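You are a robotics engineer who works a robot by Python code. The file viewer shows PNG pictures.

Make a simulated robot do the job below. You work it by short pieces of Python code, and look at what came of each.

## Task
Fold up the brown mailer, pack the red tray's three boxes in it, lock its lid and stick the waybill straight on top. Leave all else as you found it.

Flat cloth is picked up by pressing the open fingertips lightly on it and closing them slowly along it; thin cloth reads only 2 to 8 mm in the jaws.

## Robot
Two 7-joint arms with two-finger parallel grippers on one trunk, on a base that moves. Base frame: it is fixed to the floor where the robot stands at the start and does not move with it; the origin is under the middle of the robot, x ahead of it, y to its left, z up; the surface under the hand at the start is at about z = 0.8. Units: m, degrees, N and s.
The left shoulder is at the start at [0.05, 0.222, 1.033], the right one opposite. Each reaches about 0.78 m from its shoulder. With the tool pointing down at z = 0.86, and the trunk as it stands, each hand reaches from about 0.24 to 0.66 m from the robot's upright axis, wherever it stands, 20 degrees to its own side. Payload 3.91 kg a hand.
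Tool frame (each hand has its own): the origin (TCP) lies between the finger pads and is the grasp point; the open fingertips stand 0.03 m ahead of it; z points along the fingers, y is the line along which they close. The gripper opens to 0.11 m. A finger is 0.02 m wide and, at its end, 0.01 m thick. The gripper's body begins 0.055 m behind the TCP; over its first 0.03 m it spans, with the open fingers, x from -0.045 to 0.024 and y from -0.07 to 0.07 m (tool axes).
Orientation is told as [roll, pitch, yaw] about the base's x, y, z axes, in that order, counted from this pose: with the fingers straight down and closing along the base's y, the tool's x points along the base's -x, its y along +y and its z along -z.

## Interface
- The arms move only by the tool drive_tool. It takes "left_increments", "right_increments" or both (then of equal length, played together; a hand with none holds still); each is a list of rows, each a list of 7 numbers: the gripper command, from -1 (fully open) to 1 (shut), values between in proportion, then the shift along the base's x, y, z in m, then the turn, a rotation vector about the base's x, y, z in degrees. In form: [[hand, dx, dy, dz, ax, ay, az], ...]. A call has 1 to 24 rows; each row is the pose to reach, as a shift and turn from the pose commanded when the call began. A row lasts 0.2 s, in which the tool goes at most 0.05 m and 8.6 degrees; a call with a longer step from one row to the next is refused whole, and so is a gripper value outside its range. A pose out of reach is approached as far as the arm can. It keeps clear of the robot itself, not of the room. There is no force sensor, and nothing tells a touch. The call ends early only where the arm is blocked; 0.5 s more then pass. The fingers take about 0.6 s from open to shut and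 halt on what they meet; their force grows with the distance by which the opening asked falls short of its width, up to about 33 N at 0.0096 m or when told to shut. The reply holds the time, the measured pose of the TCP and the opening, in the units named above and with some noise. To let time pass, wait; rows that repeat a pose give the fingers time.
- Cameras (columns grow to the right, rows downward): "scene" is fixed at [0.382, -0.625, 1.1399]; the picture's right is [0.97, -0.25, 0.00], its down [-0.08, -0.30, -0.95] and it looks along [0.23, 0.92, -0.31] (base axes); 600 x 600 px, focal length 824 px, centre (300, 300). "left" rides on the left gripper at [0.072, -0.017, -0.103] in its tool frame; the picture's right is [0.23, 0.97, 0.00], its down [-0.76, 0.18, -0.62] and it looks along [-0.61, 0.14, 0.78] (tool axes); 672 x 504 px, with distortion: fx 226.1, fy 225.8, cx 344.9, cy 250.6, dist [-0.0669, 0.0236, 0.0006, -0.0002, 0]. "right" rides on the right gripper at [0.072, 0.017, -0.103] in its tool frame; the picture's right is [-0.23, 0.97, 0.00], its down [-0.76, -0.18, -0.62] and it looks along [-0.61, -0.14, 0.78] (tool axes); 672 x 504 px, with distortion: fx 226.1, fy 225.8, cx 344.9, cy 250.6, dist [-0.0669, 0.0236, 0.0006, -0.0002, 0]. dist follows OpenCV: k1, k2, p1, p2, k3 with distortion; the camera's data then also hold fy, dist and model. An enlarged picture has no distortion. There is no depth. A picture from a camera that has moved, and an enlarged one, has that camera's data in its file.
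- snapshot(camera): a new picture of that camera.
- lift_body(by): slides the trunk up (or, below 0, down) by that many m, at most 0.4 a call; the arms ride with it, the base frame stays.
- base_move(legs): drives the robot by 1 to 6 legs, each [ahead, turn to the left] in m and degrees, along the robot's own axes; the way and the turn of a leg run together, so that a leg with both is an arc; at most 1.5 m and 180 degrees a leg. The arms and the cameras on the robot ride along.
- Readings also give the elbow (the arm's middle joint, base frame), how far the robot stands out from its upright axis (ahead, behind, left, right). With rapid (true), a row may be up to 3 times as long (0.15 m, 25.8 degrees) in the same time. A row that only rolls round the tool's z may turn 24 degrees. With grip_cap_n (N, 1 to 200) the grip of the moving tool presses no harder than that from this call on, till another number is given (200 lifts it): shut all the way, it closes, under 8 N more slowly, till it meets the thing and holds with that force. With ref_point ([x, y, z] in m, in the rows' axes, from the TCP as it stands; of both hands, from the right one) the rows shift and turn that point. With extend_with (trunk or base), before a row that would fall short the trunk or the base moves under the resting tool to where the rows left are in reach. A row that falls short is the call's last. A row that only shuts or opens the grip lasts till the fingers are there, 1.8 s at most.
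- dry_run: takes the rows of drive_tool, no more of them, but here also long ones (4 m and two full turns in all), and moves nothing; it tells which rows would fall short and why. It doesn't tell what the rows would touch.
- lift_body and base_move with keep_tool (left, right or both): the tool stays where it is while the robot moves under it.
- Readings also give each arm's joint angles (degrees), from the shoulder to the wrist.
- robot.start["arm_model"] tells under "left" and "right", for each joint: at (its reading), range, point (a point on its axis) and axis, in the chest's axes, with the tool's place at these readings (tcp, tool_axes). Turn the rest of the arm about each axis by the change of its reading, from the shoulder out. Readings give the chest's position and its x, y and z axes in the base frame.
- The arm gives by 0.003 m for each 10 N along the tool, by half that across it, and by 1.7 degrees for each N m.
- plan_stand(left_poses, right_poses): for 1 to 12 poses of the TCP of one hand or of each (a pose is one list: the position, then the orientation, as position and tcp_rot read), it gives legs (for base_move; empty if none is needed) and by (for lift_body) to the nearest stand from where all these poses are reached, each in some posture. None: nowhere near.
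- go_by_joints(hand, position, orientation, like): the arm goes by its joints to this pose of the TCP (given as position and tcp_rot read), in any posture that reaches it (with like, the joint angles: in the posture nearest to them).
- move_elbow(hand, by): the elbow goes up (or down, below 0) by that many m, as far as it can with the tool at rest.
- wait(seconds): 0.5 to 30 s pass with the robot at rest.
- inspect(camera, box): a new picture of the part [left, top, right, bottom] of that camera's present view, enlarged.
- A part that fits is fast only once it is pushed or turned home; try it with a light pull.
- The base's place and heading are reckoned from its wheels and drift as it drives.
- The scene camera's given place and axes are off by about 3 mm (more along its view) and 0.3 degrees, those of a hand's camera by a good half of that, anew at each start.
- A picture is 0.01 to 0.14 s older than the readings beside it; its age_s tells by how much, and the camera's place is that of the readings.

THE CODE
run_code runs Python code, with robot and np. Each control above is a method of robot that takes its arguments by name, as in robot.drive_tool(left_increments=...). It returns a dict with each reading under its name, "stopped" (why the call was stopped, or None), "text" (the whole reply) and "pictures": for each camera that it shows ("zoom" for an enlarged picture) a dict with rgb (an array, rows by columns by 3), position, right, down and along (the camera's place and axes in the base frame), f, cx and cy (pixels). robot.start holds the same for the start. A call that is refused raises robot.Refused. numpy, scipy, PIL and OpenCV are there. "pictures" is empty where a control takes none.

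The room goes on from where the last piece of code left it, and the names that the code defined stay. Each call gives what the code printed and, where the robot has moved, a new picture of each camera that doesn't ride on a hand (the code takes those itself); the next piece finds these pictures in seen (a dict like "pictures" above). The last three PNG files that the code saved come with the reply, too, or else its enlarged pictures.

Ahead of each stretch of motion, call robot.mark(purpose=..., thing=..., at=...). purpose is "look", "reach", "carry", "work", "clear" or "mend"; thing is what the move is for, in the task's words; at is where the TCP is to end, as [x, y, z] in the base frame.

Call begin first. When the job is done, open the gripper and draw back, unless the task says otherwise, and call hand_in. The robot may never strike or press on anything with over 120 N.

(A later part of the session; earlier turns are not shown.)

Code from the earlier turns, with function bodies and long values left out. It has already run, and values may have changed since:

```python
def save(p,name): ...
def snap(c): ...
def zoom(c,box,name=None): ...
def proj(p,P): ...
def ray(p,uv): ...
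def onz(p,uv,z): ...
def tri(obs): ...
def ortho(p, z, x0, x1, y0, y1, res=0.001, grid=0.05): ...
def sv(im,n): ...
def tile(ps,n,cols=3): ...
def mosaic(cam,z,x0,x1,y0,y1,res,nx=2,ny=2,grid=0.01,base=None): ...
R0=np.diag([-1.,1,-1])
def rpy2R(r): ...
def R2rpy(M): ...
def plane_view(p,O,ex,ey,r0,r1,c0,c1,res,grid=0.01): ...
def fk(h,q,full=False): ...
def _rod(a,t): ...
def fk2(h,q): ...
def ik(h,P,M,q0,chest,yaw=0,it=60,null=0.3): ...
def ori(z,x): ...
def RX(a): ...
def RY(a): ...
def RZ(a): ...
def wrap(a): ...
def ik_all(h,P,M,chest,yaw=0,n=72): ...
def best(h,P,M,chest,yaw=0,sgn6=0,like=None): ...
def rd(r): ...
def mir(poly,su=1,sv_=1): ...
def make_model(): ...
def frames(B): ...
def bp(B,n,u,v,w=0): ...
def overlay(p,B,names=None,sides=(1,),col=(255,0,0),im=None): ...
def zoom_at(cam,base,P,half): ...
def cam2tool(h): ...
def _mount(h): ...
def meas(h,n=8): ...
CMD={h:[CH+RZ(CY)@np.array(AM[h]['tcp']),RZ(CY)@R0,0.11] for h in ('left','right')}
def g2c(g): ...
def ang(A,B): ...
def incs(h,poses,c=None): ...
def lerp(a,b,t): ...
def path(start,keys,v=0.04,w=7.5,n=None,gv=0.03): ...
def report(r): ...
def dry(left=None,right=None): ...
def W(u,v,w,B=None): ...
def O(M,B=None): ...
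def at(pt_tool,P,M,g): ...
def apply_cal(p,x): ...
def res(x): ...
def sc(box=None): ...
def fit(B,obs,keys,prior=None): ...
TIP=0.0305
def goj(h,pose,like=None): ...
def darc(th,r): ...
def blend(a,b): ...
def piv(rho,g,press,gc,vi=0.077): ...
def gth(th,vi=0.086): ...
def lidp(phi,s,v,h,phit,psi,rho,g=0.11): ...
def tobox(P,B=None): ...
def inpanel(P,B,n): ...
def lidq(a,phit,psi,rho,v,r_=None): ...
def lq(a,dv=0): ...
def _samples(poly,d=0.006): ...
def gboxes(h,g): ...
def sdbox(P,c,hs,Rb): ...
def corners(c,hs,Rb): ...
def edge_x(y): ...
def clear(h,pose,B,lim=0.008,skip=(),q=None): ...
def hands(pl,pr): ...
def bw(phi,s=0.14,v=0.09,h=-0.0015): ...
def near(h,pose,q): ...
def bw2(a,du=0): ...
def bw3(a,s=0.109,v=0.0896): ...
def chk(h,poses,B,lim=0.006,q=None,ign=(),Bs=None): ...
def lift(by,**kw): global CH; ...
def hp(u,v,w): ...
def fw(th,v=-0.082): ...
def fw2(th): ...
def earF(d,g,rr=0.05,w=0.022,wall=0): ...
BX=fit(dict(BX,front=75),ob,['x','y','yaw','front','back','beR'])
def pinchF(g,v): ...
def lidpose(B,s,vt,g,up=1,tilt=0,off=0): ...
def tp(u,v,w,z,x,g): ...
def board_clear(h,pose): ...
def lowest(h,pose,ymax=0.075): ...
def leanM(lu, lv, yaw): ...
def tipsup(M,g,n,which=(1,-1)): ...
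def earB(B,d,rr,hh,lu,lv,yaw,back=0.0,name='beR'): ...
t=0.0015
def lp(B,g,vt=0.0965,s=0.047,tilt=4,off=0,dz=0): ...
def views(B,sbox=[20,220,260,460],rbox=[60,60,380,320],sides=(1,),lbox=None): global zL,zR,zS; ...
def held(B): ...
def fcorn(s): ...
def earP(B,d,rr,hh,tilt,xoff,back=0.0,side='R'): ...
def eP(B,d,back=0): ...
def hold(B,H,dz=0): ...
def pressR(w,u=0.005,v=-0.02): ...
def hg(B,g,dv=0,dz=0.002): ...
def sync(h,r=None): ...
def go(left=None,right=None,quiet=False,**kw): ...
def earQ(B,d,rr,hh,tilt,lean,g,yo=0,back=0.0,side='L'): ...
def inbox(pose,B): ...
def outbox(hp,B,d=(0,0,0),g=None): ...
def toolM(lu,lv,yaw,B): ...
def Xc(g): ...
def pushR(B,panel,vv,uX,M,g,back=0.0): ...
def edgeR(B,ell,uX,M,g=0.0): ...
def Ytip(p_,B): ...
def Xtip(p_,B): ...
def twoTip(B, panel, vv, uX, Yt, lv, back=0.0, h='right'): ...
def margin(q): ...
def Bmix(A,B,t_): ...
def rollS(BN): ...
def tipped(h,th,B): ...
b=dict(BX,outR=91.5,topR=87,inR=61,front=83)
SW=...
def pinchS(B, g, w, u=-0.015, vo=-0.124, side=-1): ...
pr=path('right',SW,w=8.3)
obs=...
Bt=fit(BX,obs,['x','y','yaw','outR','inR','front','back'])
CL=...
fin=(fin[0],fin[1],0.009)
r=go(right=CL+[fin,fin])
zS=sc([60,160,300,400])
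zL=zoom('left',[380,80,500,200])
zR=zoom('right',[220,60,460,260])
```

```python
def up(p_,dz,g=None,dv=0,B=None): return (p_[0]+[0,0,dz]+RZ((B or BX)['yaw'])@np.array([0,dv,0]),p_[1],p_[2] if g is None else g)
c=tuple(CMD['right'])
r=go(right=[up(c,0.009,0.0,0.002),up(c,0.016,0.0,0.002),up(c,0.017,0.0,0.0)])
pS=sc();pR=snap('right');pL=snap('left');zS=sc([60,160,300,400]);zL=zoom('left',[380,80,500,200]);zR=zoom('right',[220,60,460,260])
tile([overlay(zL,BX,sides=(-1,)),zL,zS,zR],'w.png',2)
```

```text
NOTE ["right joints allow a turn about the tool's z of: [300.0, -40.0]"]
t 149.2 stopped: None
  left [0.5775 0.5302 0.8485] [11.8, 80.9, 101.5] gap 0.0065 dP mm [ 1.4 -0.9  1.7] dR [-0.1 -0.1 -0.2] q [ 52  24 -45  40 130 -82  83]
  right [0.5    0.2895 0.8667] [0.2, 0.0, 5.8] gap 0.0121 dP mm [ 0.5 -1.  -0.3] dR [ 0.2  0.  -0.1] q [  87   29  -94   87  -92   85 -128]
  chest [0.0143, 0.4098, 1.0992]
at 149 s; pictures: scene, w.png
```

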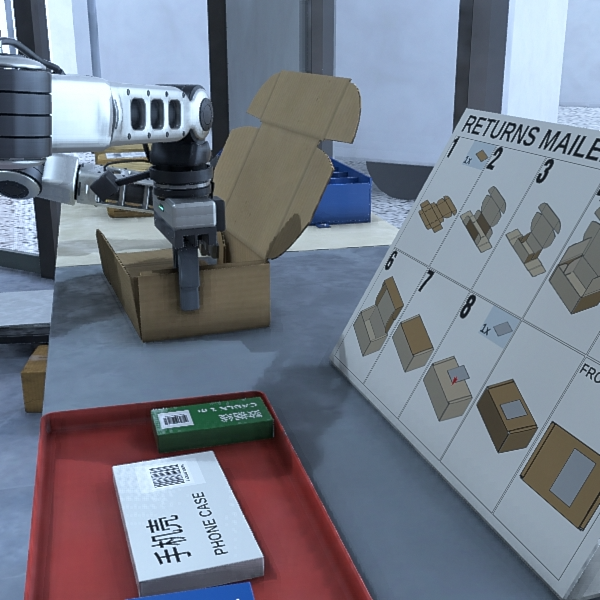

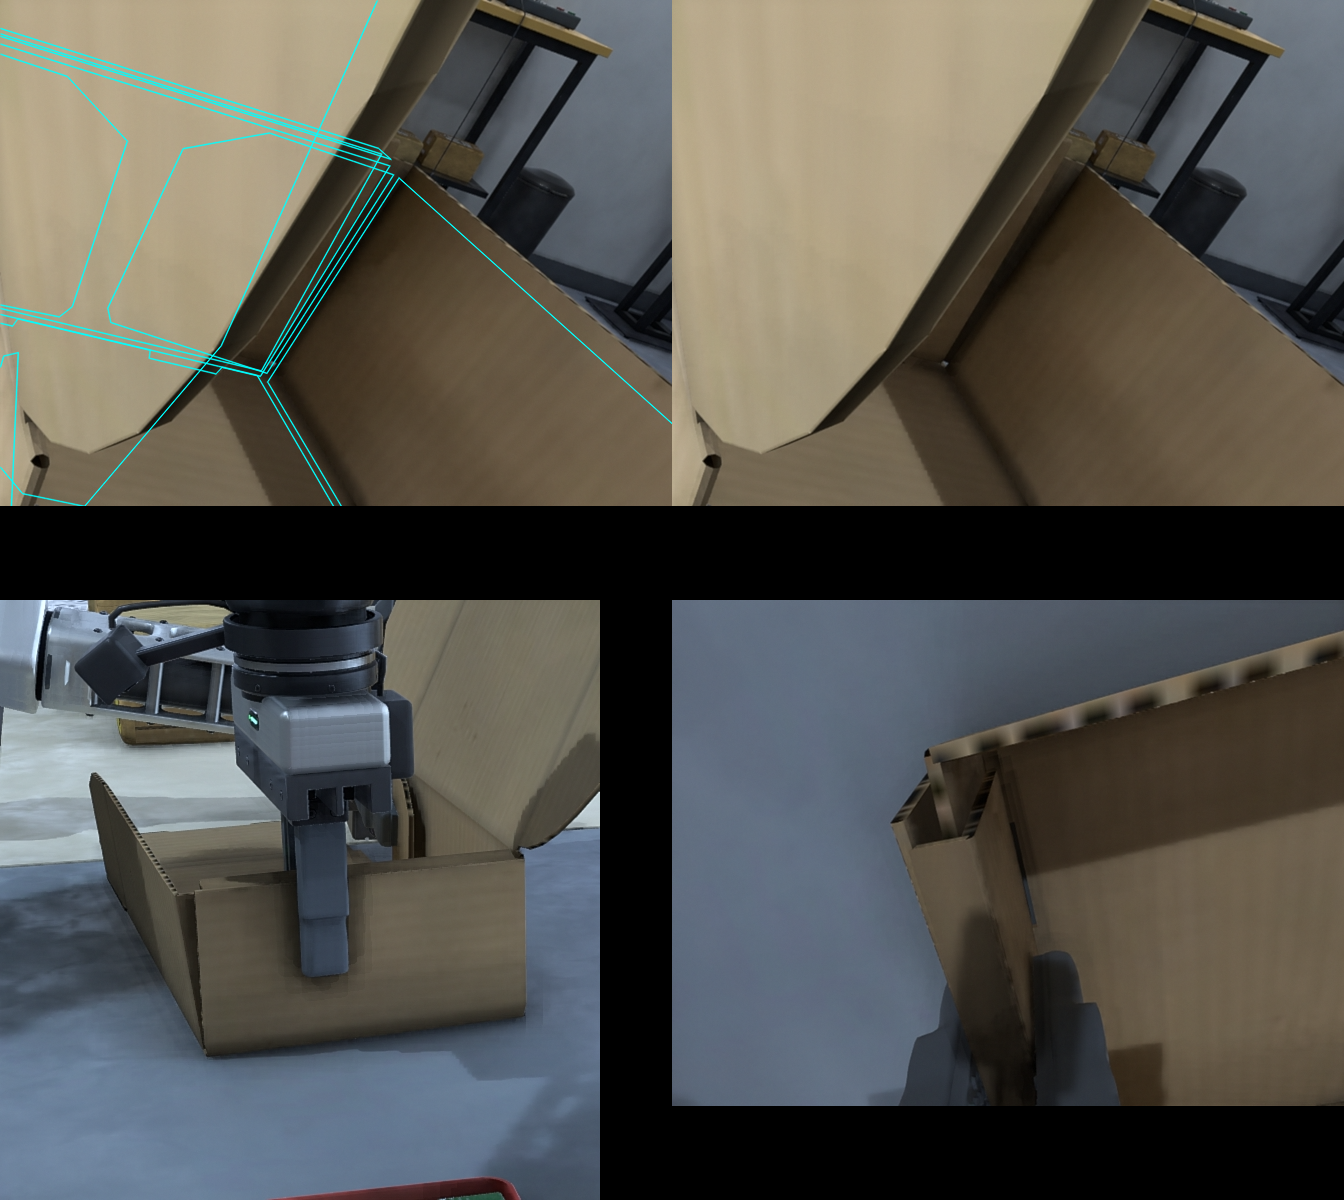

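```python
c=tuple(CMD['right'])
r=go(right=[up(c,0,0.0118),up(c,-0.002,0.0118),up(c,-0.008,0.0118),up(c,-0.014,0.0118)])
print([k for k in r if k not in robot.start])
pS=sc();pR=snap('right');pL=snap('left');zS=sc([100,220,290,360]);zL=zoom('left',[380,80,500,200]);zR=zoom('right',[220,60,460,260])
tile([zS,zR],'w.png',2)
```

```text
NOTE ["right joints allow a turn about the tool's z of: [300.0, -40.0]"]
t 150.3 stopped: None
  left [0.5753 0.5307 0.848 ] [10.4, 80.9, 100.2] gap 0.0065 dP mm [-0.8 -0.4  1.2] dR [-0.  -0.4 -0.1] q [ 52  24 -45  40 130 -82  82]
  right [0.5    0.2899 0.8666] [-0.1, -0.3, 5.8] gap 0.012 dP mm [ 0.5 -0.6 13.6] dR [-0.1 -0.3 -0.1] q [  87   29  -94   87  -93   85 -128]
  chest [0.0139, 0.4107, 1.1006]
["right joints allow a turn about the tool's z of"]
at 150 s; pictures: scene, w.png
```

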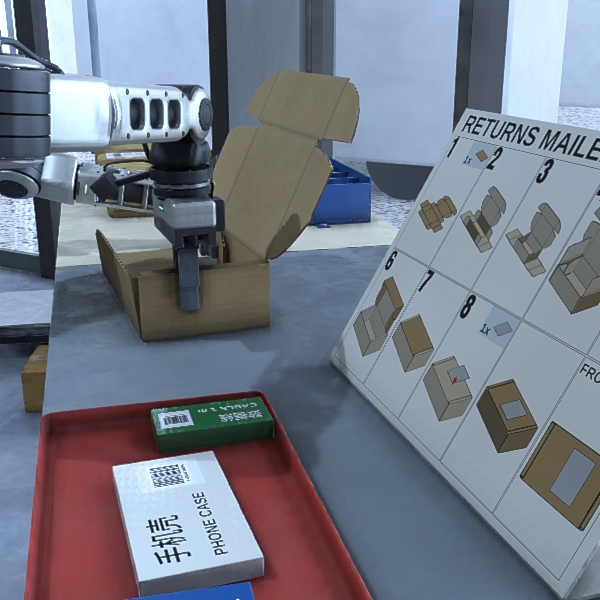

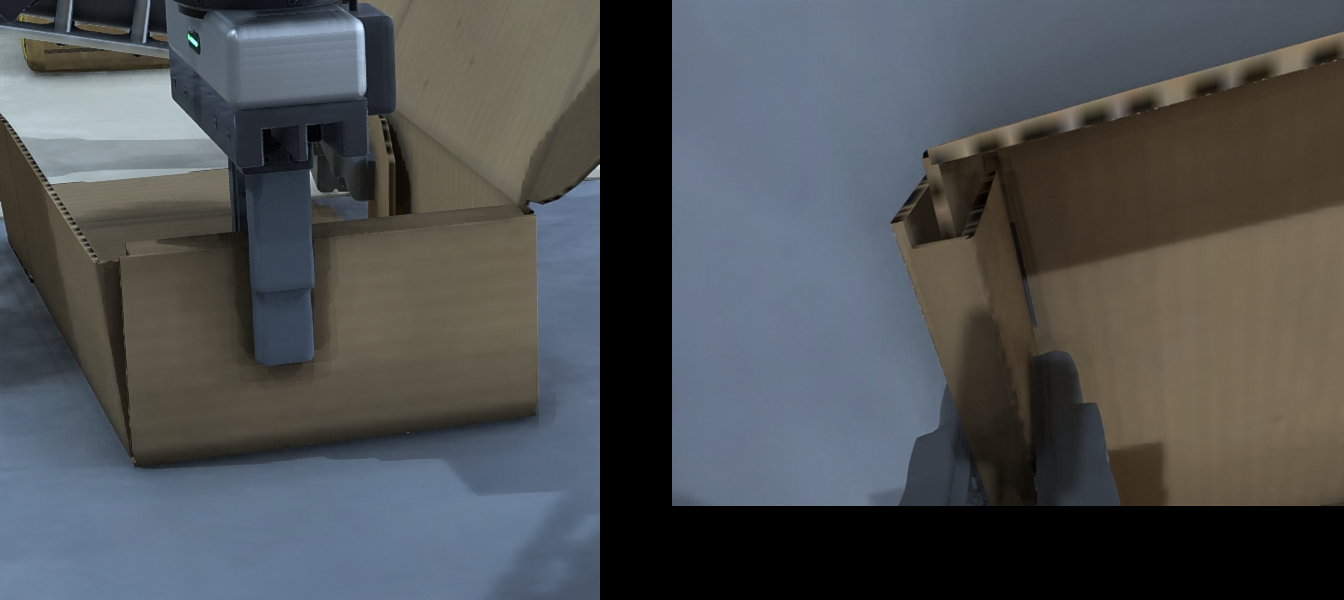

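```python
c=tuple(CMD['right'])
r=go(right=[up(c,0.003,0.0155),up(c,0.003,0.0155)])
print(r['text'])
pS=sc();pR=snap('right');pL=snap('left');zS=sc([100,220,290,360]);zL=zoom('left',[380,80,500,200]);zR=zoom('right',[220,60,460,260])
tile([zS,zR],'w.png',2)
```

```text
NOTE ["right joints allow a turn about the tool's z of: [300.0, -40.0]"]
t 151.2 stopped: None
  left [0.5774 0.5287 0.848 ] [12.0, 80.9, 101.5] gap 0.0065 dP mm [ 1.3 -2.4  1.2] dR [-0.1 -0.1 -0.4] q [ 52  24 -44  40 130 -82  83]
  right [0.4984 0.2916 0.8533] [0.2, -0.2, 5.8] gap 0.0161 dP mm [-1.1  1.1 -2.7] dR [ 0.2 -0.2 -0.1] q [  86   29  -94   87  -93   83 -128]
  chest [0.0154, 0.4106, 1.0988]
time: 151.2
left_position: [0.5774, 0.5287, 0.848]
left_tcp_rot: [12.0, 80.9, 101.5]
left_finger_gap: 0.0065
left_joint angles: [52.3, 23.9, -44.5, 40.2, 130.3, -82.3, 82.8]
left_elbow: [0.298, 0.7348, 0.9407]
right_position: [0.4984, 0.2916, 0.8533]
right_tcp_rot: [0.2, -0.2, 5.8]
right_finger_gap: 0.0161
right_joint angles: [85.7, 28.8, -94.1, 87.3, -93.4, 83.4, -127.8]
right_elbow: [0.3299, 0.0623, 1.0786]
right joints allow a turn about the tool's z of: [300.0, -40.0]
trunk travel left (down, up): [-0.341, 0.142]
robot x, y, heading: [0.0153, 0.4126, -0.7]
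stands out: [0.617, 0.293, 0.399, 0.412]
chest position: [0.0154, 0.4106, 1.0988]
chest axes: [[0.9999, -0.0125, 0.0001], [0.0125, 0.9999, 0.0001], [-0.0001, -0.0001, 1.0]]
at 151 s; pictures: scene, w.png
```

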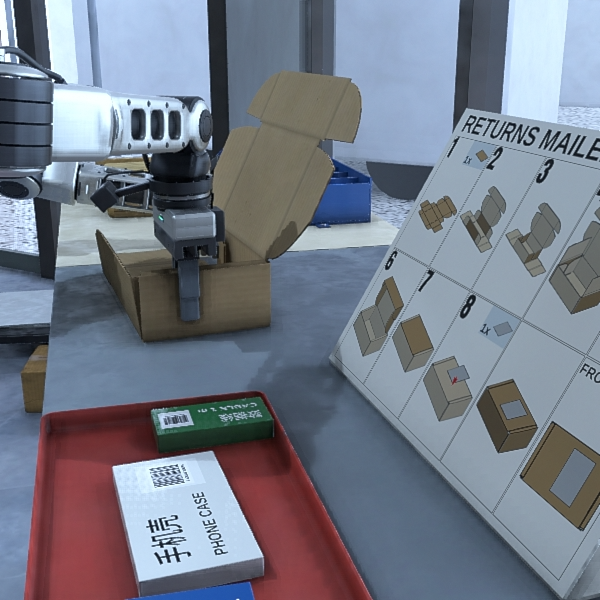

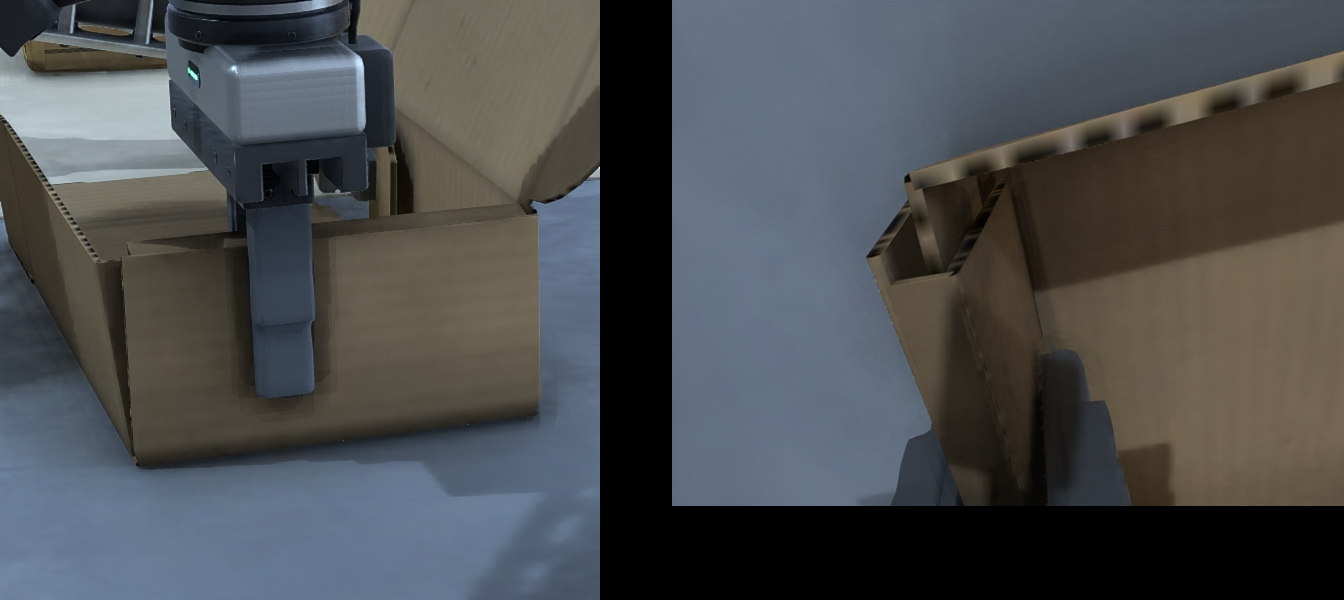

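```python
a=zoom('right',[300,120,400,220]);b=zoom('left',[400,130,470,190]);c_=sc([120,250,200,310]);d_=sc([220,240,300,300])
def br(im,k=1.8): return np.clip(im['rgb'].astype(float)*k,0,255).astype(np.uint8)
tile([br(a),br(b,2.2),br(c_,1.4),br(d_,1.4)],'w.png',2)
```

```text
at 151 s; pictures: w.png
```

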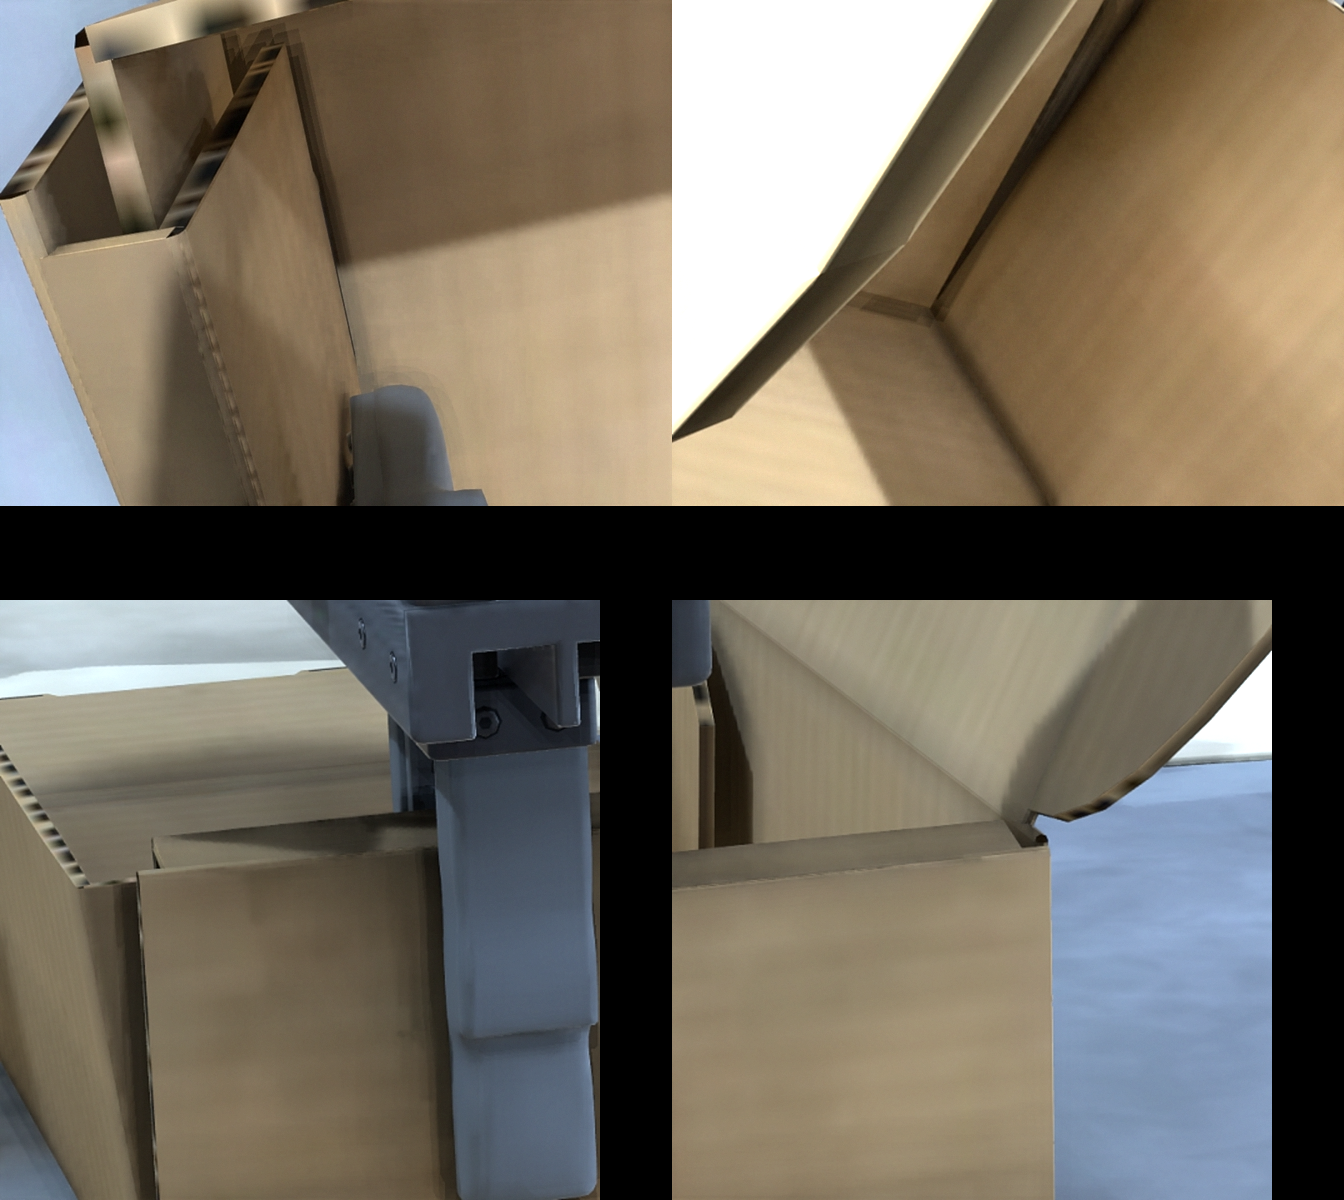

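```python
c=tuple(CMD['right'])
r=go(right=[up(c,0.0,0.024,0.003),up(c,0.0,0.024,0.003)])
zS=sc([100,220,290,360]);a=zoom('right',[270,100,410,240])
tile([zS,br(a)],'w.png',2)
```

```text
NOTE ["right joints allow a turn about the tool's z of: [300.0, -40.0]"]
t 151.8 stopped: None
  left [0.5775 0.5288 0.848 ] [12.0, 81.1, 101.7] gap 0.0065 dP mm [ 1.4 -2.3  1.2] dR [-0.3 -0.2 -0.1] q [ 52  24 -44  40 130 -82  83]
  right [0.4987 0.2939 0.8545] [0.1, 0.0, 5.8] gap 0.0239 dP mm [-0.5  0.4 -1.5] dR [ 0.1  0.  -0.1] q [  86   28  -94   87  -93   84 -128]
  chest [0.0153, 0.4105, 1.0989]
at 152 s; pictures: scene, w.png
```

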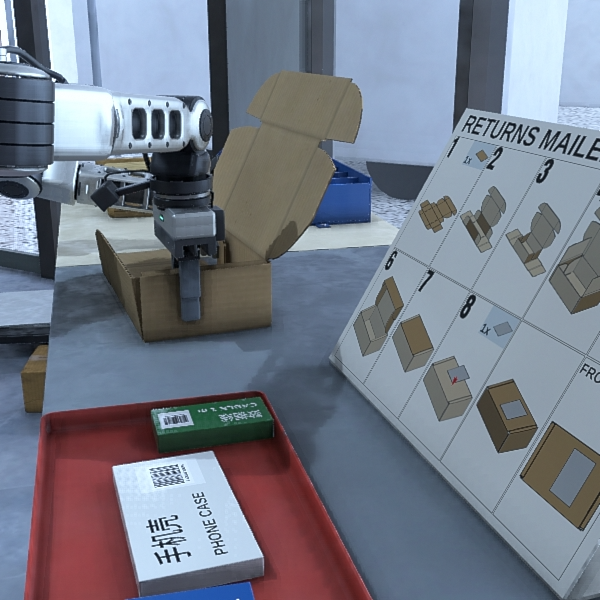

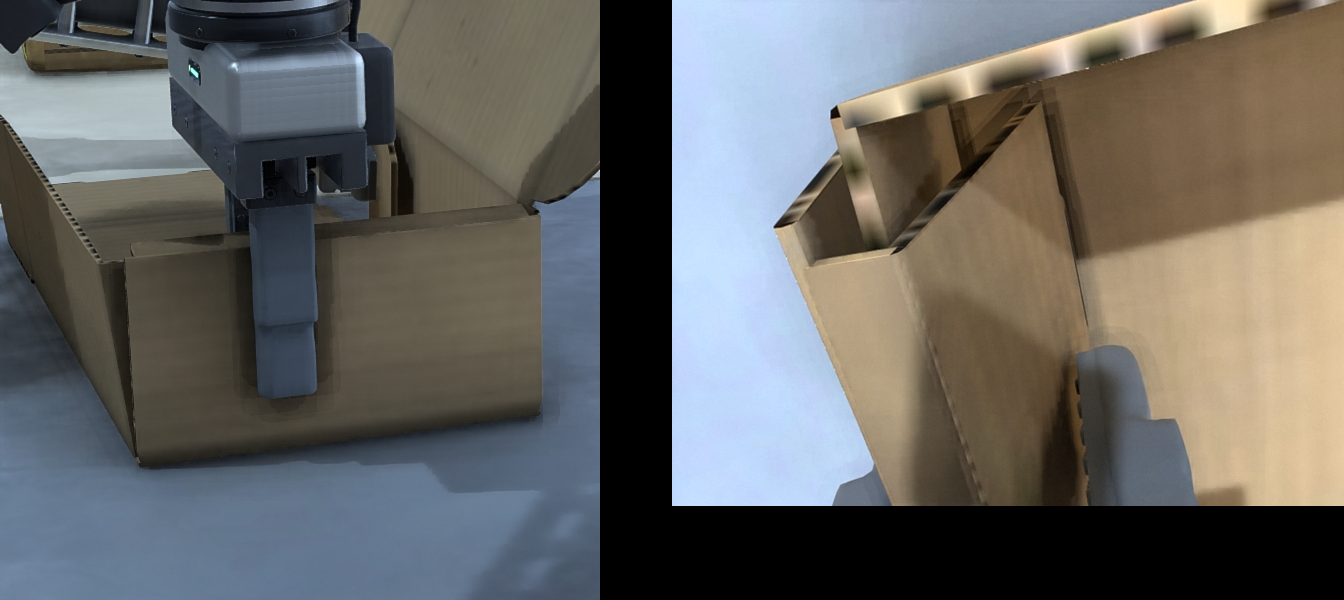

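```python
for nm,uv,w_ in (('in bottom front',(368,104),0.006),('tab',(405,262),0.003),('strip inner',(230,253),0.083),('outer top',(104,228),0.081),('front top corner',(160,110),0.078),('ear root bottom',(276,106),0.004),('pad tip',(406,352),0.024)):
    print(nm,tobox(onz(a,uv,0.7995+w_)).round(4))
print(Xtip(CMD['right'],BX),Ytip(CMD['right'],BX))
sv(np.hstack([br(a),overlay(a,dict(BX,front=84.5,topR=80,inR=95),sides=(-1,),im=br(a))]),'w.png')
```

```text
in bottom front [-0.0683 -0.1009  0.006 ]
tab [-0.0389 -0.0999  0.003 ]
strip inner [-0.0715 -0.1153  0.083 ]
outer top [-0.0761 -0.127   0.081 ]
front top corner [-0.0841 -0.1185  0.078 ]
ear root bottom [-0.0714 -0.1168  0.004 ]
pad tip [-0.0298 -0.1026  0.024 ]
[-0.021  -0.1022  0.026 ] [-0.021  -0.1262  0.026 ]
at 152 s; pictures: w.png
```

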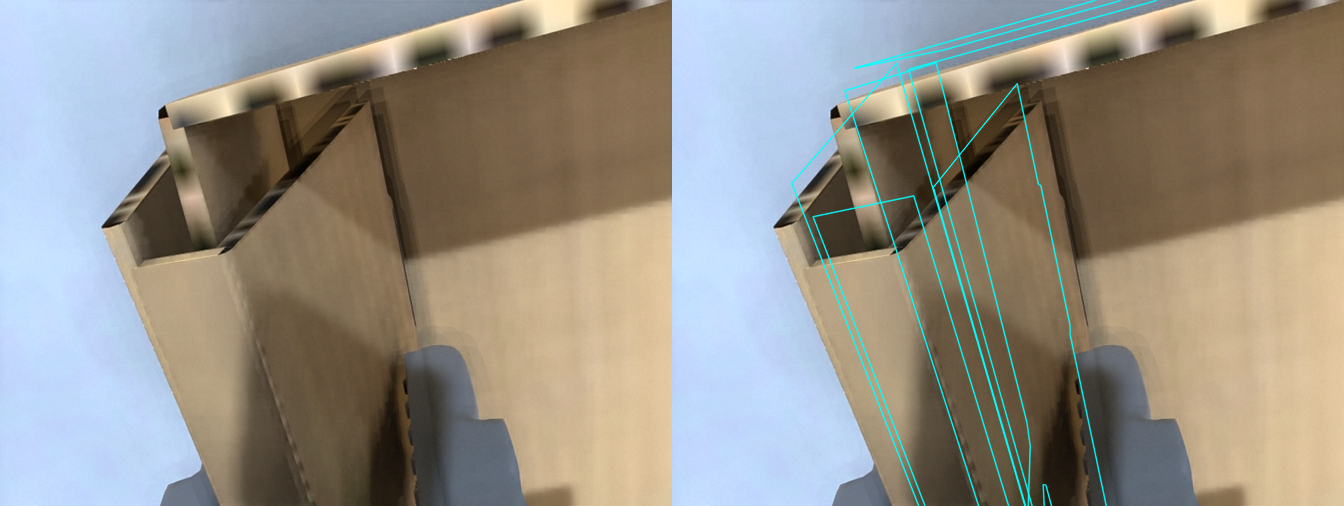

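```python
vo=Ytip(CMD['right'],BX)[1]
pr=[pinchS(BX,0.018,0.026,u=-0.021,vo=vo),pinchS(BX,0.0135,0.026,u=-0.021,vo=vo)]
pr+=[(pr[-1][0],pr[-1][1],0.0118)]*2
pr+=[up(pr[-1],-0.004),up(pr[-1],-0.008)]
pr[1]=(pr[1][0],pr[1][1],0.0118)
r=go(right=pr)
zS=sc([100,220,290,360]);a=zoom('right',[270,100,410,240])
tile([zS,br(a)],'w.png',2)
```

```text
NOTE ["right joints allow a turn about the tool's z of: [300.0, -40.0]"]
t 153.3 stopped: None
  left [0.5773 0.5286 0.848 ] [11.8, 81.0, 101.5] gap 0.0065 dP mm [ 1.2 -2.5  1.2] dR [-0.2 -0.2 -0.2] q [ 52  24 -44  40 130 -82  83]
  right [0.4999 0.2903 0.8505] [0.3, -0.4, 6.0] gap 0.0132 dP mm [0.1 2.  2.5] dR [ 0.3 -0.4  0.1] q [  85   29  -94   87  -94   83 -128]
  chest [0.0149, 0.4106, 1.0989]
at 153 s; pictures: scene, w.png
```

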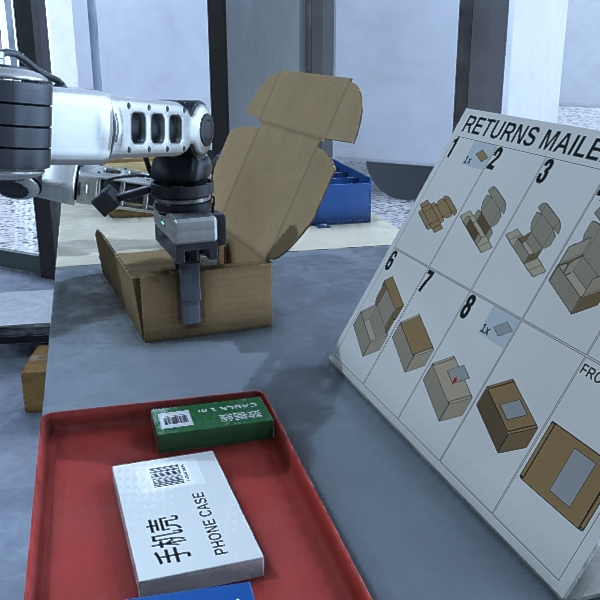

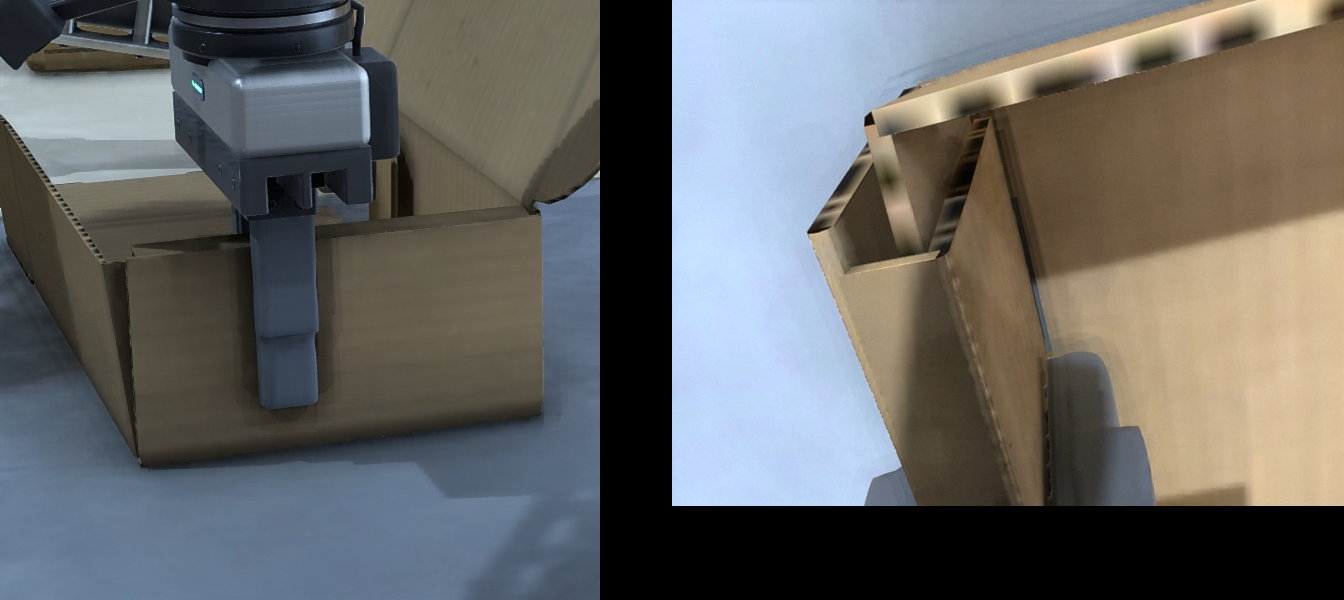

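```python
c_=sc([120,250,200,310]);d_=sc([220,240,300,300]);a=zoom('right',[310,125,380,205]);e_=zoom('left',[400,130,470,190])
tile([br(c_,1.4),br(d_,1.4),br(a,2),br(e_,2.2)],'w.png',2)
```

```text
at 153 s; pictures: w.png
```

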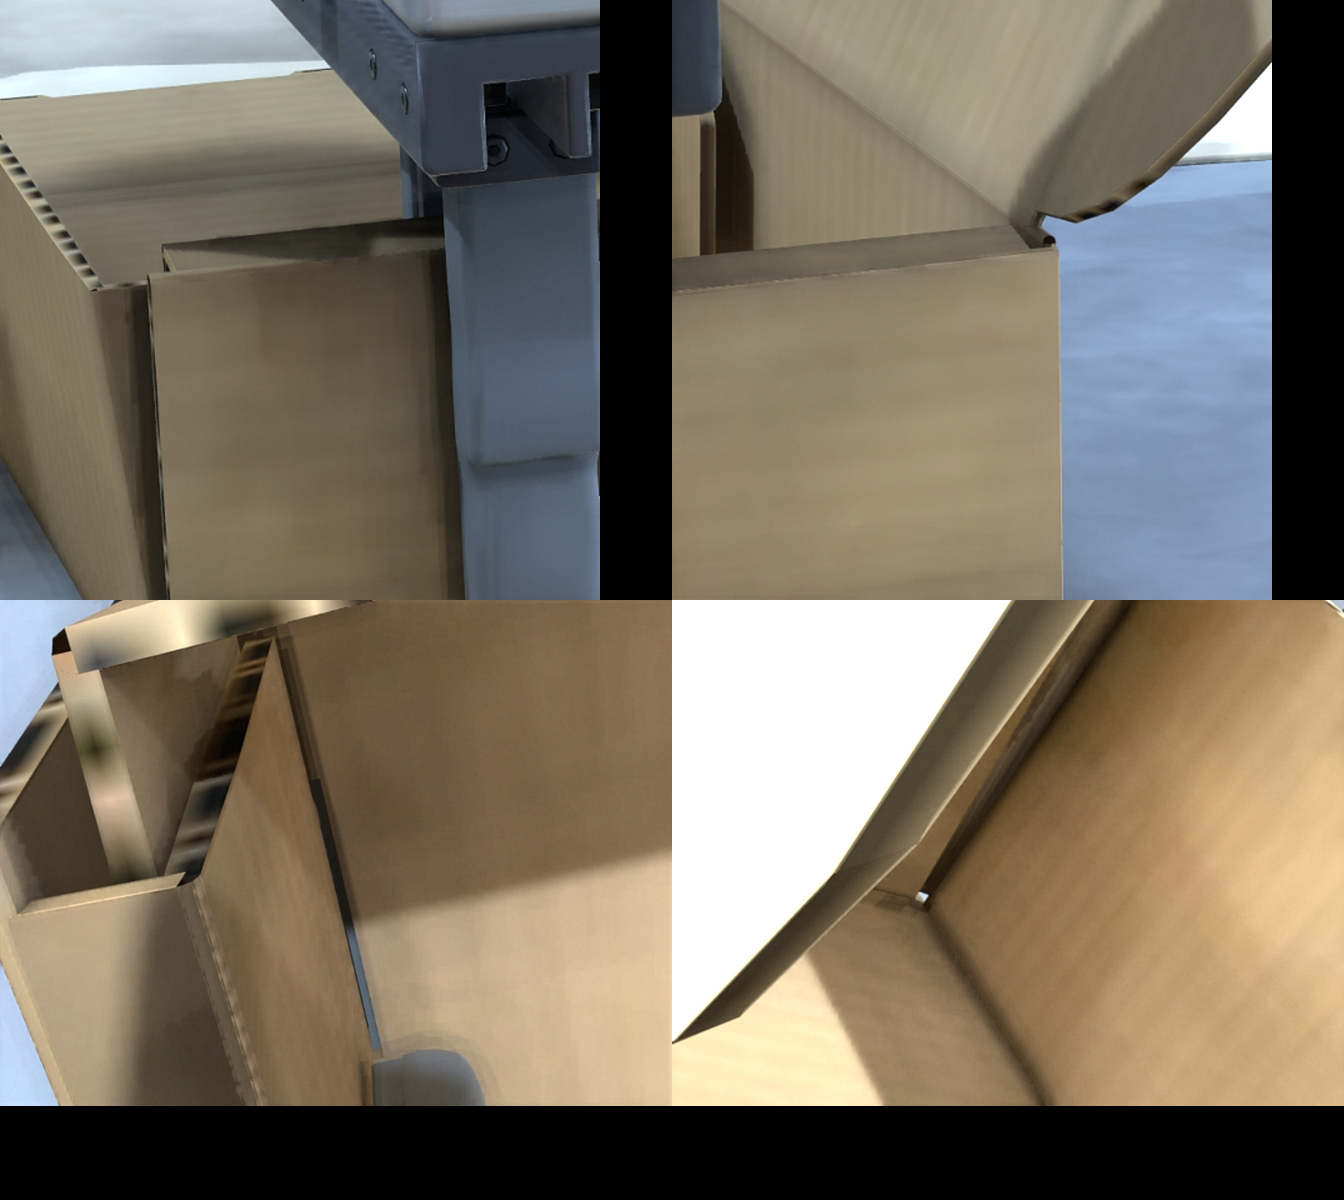

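```python
c=tuple(CMD['right'])
r=go(right=[up(c,0.003,0.017,0.001),up(c,0.004,0.024,0.003)])
print([l for l in r['text'].split('\n') if 'click' in l.lower()])
c_=sc([120,250,200,310]);a=zoom('right',[270,100,410,240])
tile([br(c_,1.4),br(a)],'w.png',2)
```

```text
NOTE ["right joints allow a turn about the tool's z of: [300.0, -40.0]"]
t 154.1 stopped: None
  left [0.5777 0.5292 0.848 ] [12.0, 80.9, 101.7] gap 0.0065 dP mm [ 1.6 -1.9  1.2] dR [-0.1 -0.1 -0.2] q [ 52  24 -44  41 130 -82  83]
  right [0.4979 0.2911 0.8512] [-0.2, -0.1, 6.0] gap 0.0241 dP mm [-1.6 -0.2 -0.8] dR [-0.2 -0.1  0.1] q [  87   28  -96   87  -92   83 -128]
  chest [0.0147, 0.4097, 1.0958]
[]
at 154 s; pictures: scene, w.png
```

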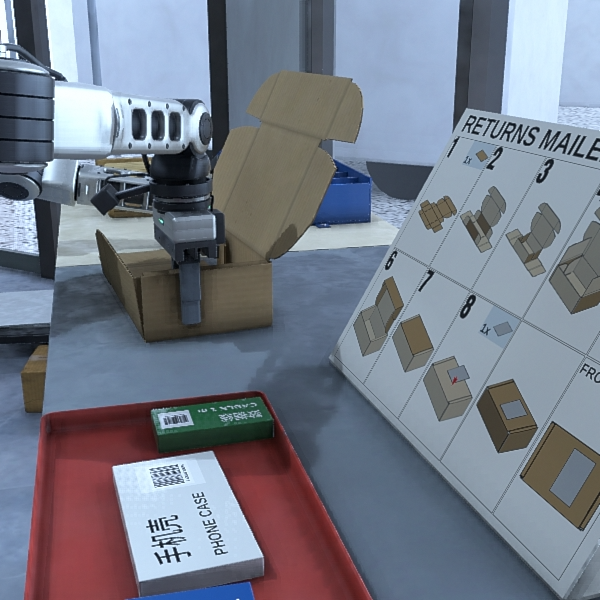

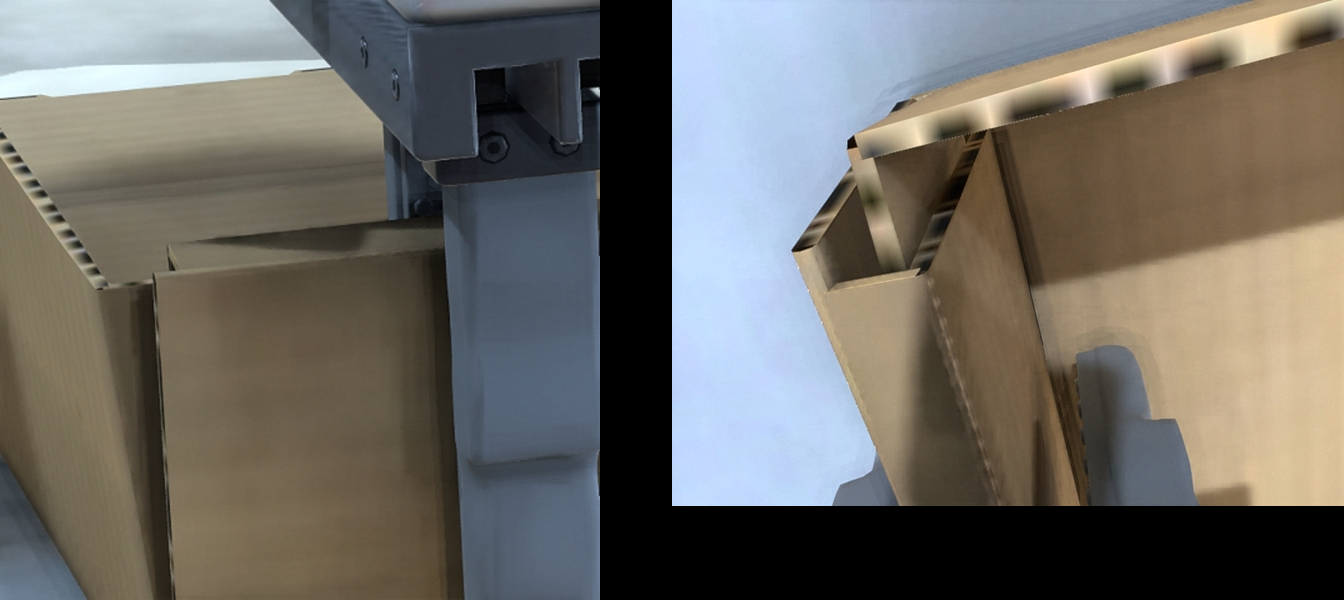

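```python
def pinchT(B,g,gc,w,lean,u=-0.021,vo=-0.1262):
    M=toolM(lean,0,0,B) if False else RZ(B['yaw'])@RY(lean)@R0
    P,M,_=at([0,-g/2,TIP],W(u,vo,w,B),M,g);return (P,M,gc)
pr=[pinchT(BX,0.021,0.021,0.022,7.5,vo=-0.127),pinchT(BX,0.018,0.018,0.021,15,vo=-0.127),pinchT(BX,0.0135,0.0128,0.018,22),pinchT(BX,0.0135,0.0128,0.012,22),pinchT(BX,0.0135,0.0128,0.006,22)]
Bq=dict(BX,front=85,back=89,lid=-24)
chk('right',pr,Bq,0.005,ign=(('f+','in'),('f-','out'),('f','top'),('f+','fe')))
print(hands(CMD['left'],pr[-1]))
robot.mark(purpose='work',thing="the mailer's right side wall (press its top home)",at=list(map(float,pr[-1][0])))
r=go(right=pr+[pr[-1]])
c_=sc([120,250,200,310]);a=zoom('right',[270,100,410,240]);zS=sc([60,160,300,400]);pR=snap('right')
tile([br(c_,1.4),br(a),zS,pR],'w.png',2)
```

```text
right 2 [  83.   15.  -94.   55.  -80.  100. -145.] [('f+mid', 'beR', 1)]
right 3 [  83.   14.  -94.   55.  -80.  100. -146.] [('f+mid', 'beR', 1), ('f+root', 'beR', 3), ('body', 'outR', 0), ('body', 'topR', 0), ('body', 'inR', 0), ('aux', 'beR', 5), ('aux', 'outR', 1), ('aux', 'topR', 1), ('aux', 'inR', 1)]
right 4 [  82.   14.  -94.   54.  -81.   99. -146.] [('f+tip', 'base', -1), ('f+tip', 'table', 2), ('f+mid', 'beR', 1), ('f+root', 'beR', 1), ('f-tip', 'base', 2), ('f-tip', 'table', 2), ('body', 'beR', -1), ('body', 'outR', -4), ('body', 'topR', -5), ('body', 'inR', -4), ('aux', 'beR', -1), ('aux', 'outR', -4), ('aux', 'topR', -4), ('aux', 'inR', -4)]
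(np.float64(0.147), 'right', 'body', 'f+tip')
NOTE ["right joints allow a turn about the tool's z of: [320.0, -20.0]"]
t 155.3 stopped: None
  left [0.5773 0.5317 0.8476] [10.7, 81.0, 100.8] gap 0.0066 dP mm [1.2 0.6 0.8] dR [-0.2 -0.3  0.2] q [ 52  24 -44  41 130 -82  83]
  right [0.5121 0.2897 0.8406] [0.1, 21.0, 6.3] gap 0.0136 dP mm [1.  0.2 6.8] dR [ 0.2 -1.   0.4] q [  84   15  -95   56  -79   98 -145]
  chest [0.0154, 0.4105, 1.0972]
at 155 s; pictures: scene, w.png
```

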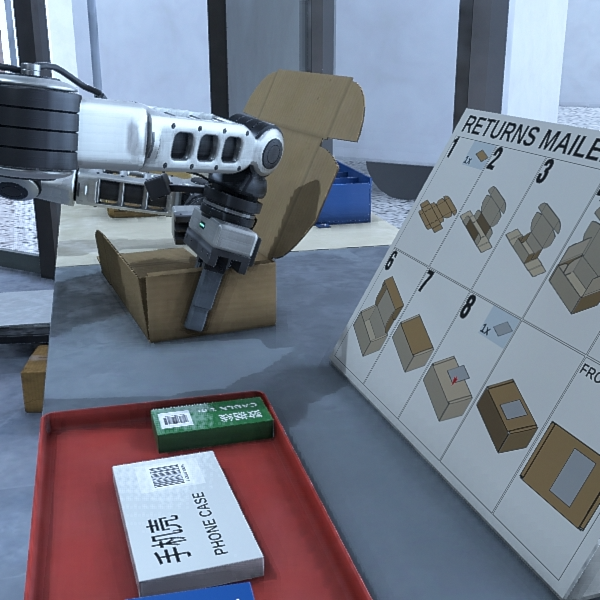

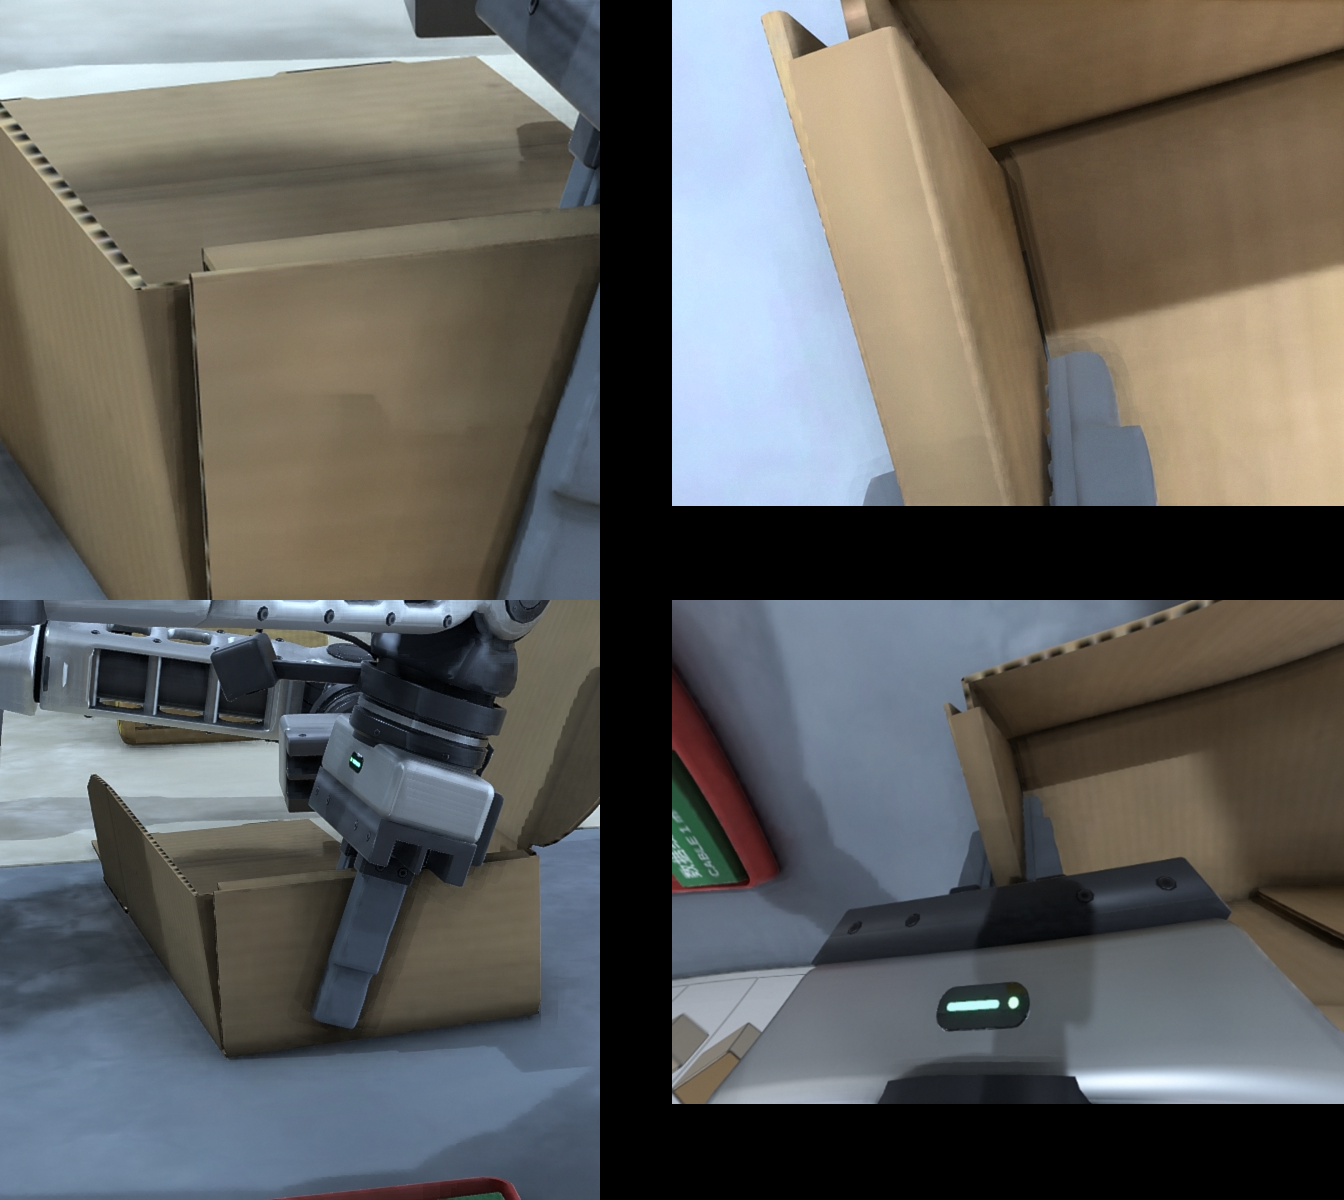

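```python
obs=[(zS,(214,291),'outR',(-0.0795,-0.2015,0)),(zS,(539,256),'outR',(0.0795,-0.2015,0)),(zS,(226,455),'outR',(-0.0795,-0.1225,-t)),(zS,(539,414),'outR',(0.0795,-0.1225,-t)),
 (zS,(197,296),'front',(-0.156,-0.1155,0)),(zS,(93,175),'feL',(-0.153,0.163,0)),(zS,(104,277),'feL',(-0.085,0.1875,0)),(zS,(321,219),'inL',(0.0725,0.2875,t)),(pR,(275,103),'outR',(-0.0795,-0.2015,0)),(pR,(293,80),'front',(-0.156,-0.1155,0))]
Bt=fit(dict(BX,outR=90),obs,['x','y','yaw','front'])
print(Ytip(CMD['right'],Bt),tobox(CMD['left'][0]+CMD['left'][1][:,2]*TIP,Bt))
pL=snap('left')
tile([overlay(zS,Bt),overlay(pL,Bt),overlay(pR,Bt)],'w.png',2)
```

```text
{'x': np.float64(0.5131), 'y': np.float64(0.4076), 'yaw': np.float64(7.4562), 'front': np.float64(84.3956)} res mm [[-0.2, 0.9], [0.1, 0.3], [-0.8, 0.5], [1.4, -1.4], [0.0, -1.3], [0.4, -2.1], [1.5, -2.8], [-8.1, -0.5], [0.2, 0.2], [-1.0, -0.5]]
[-0.0289 -0.123   0.006 ] [0.0744 0.0844 0.0425]
at 155 s; pictures: w.png
```

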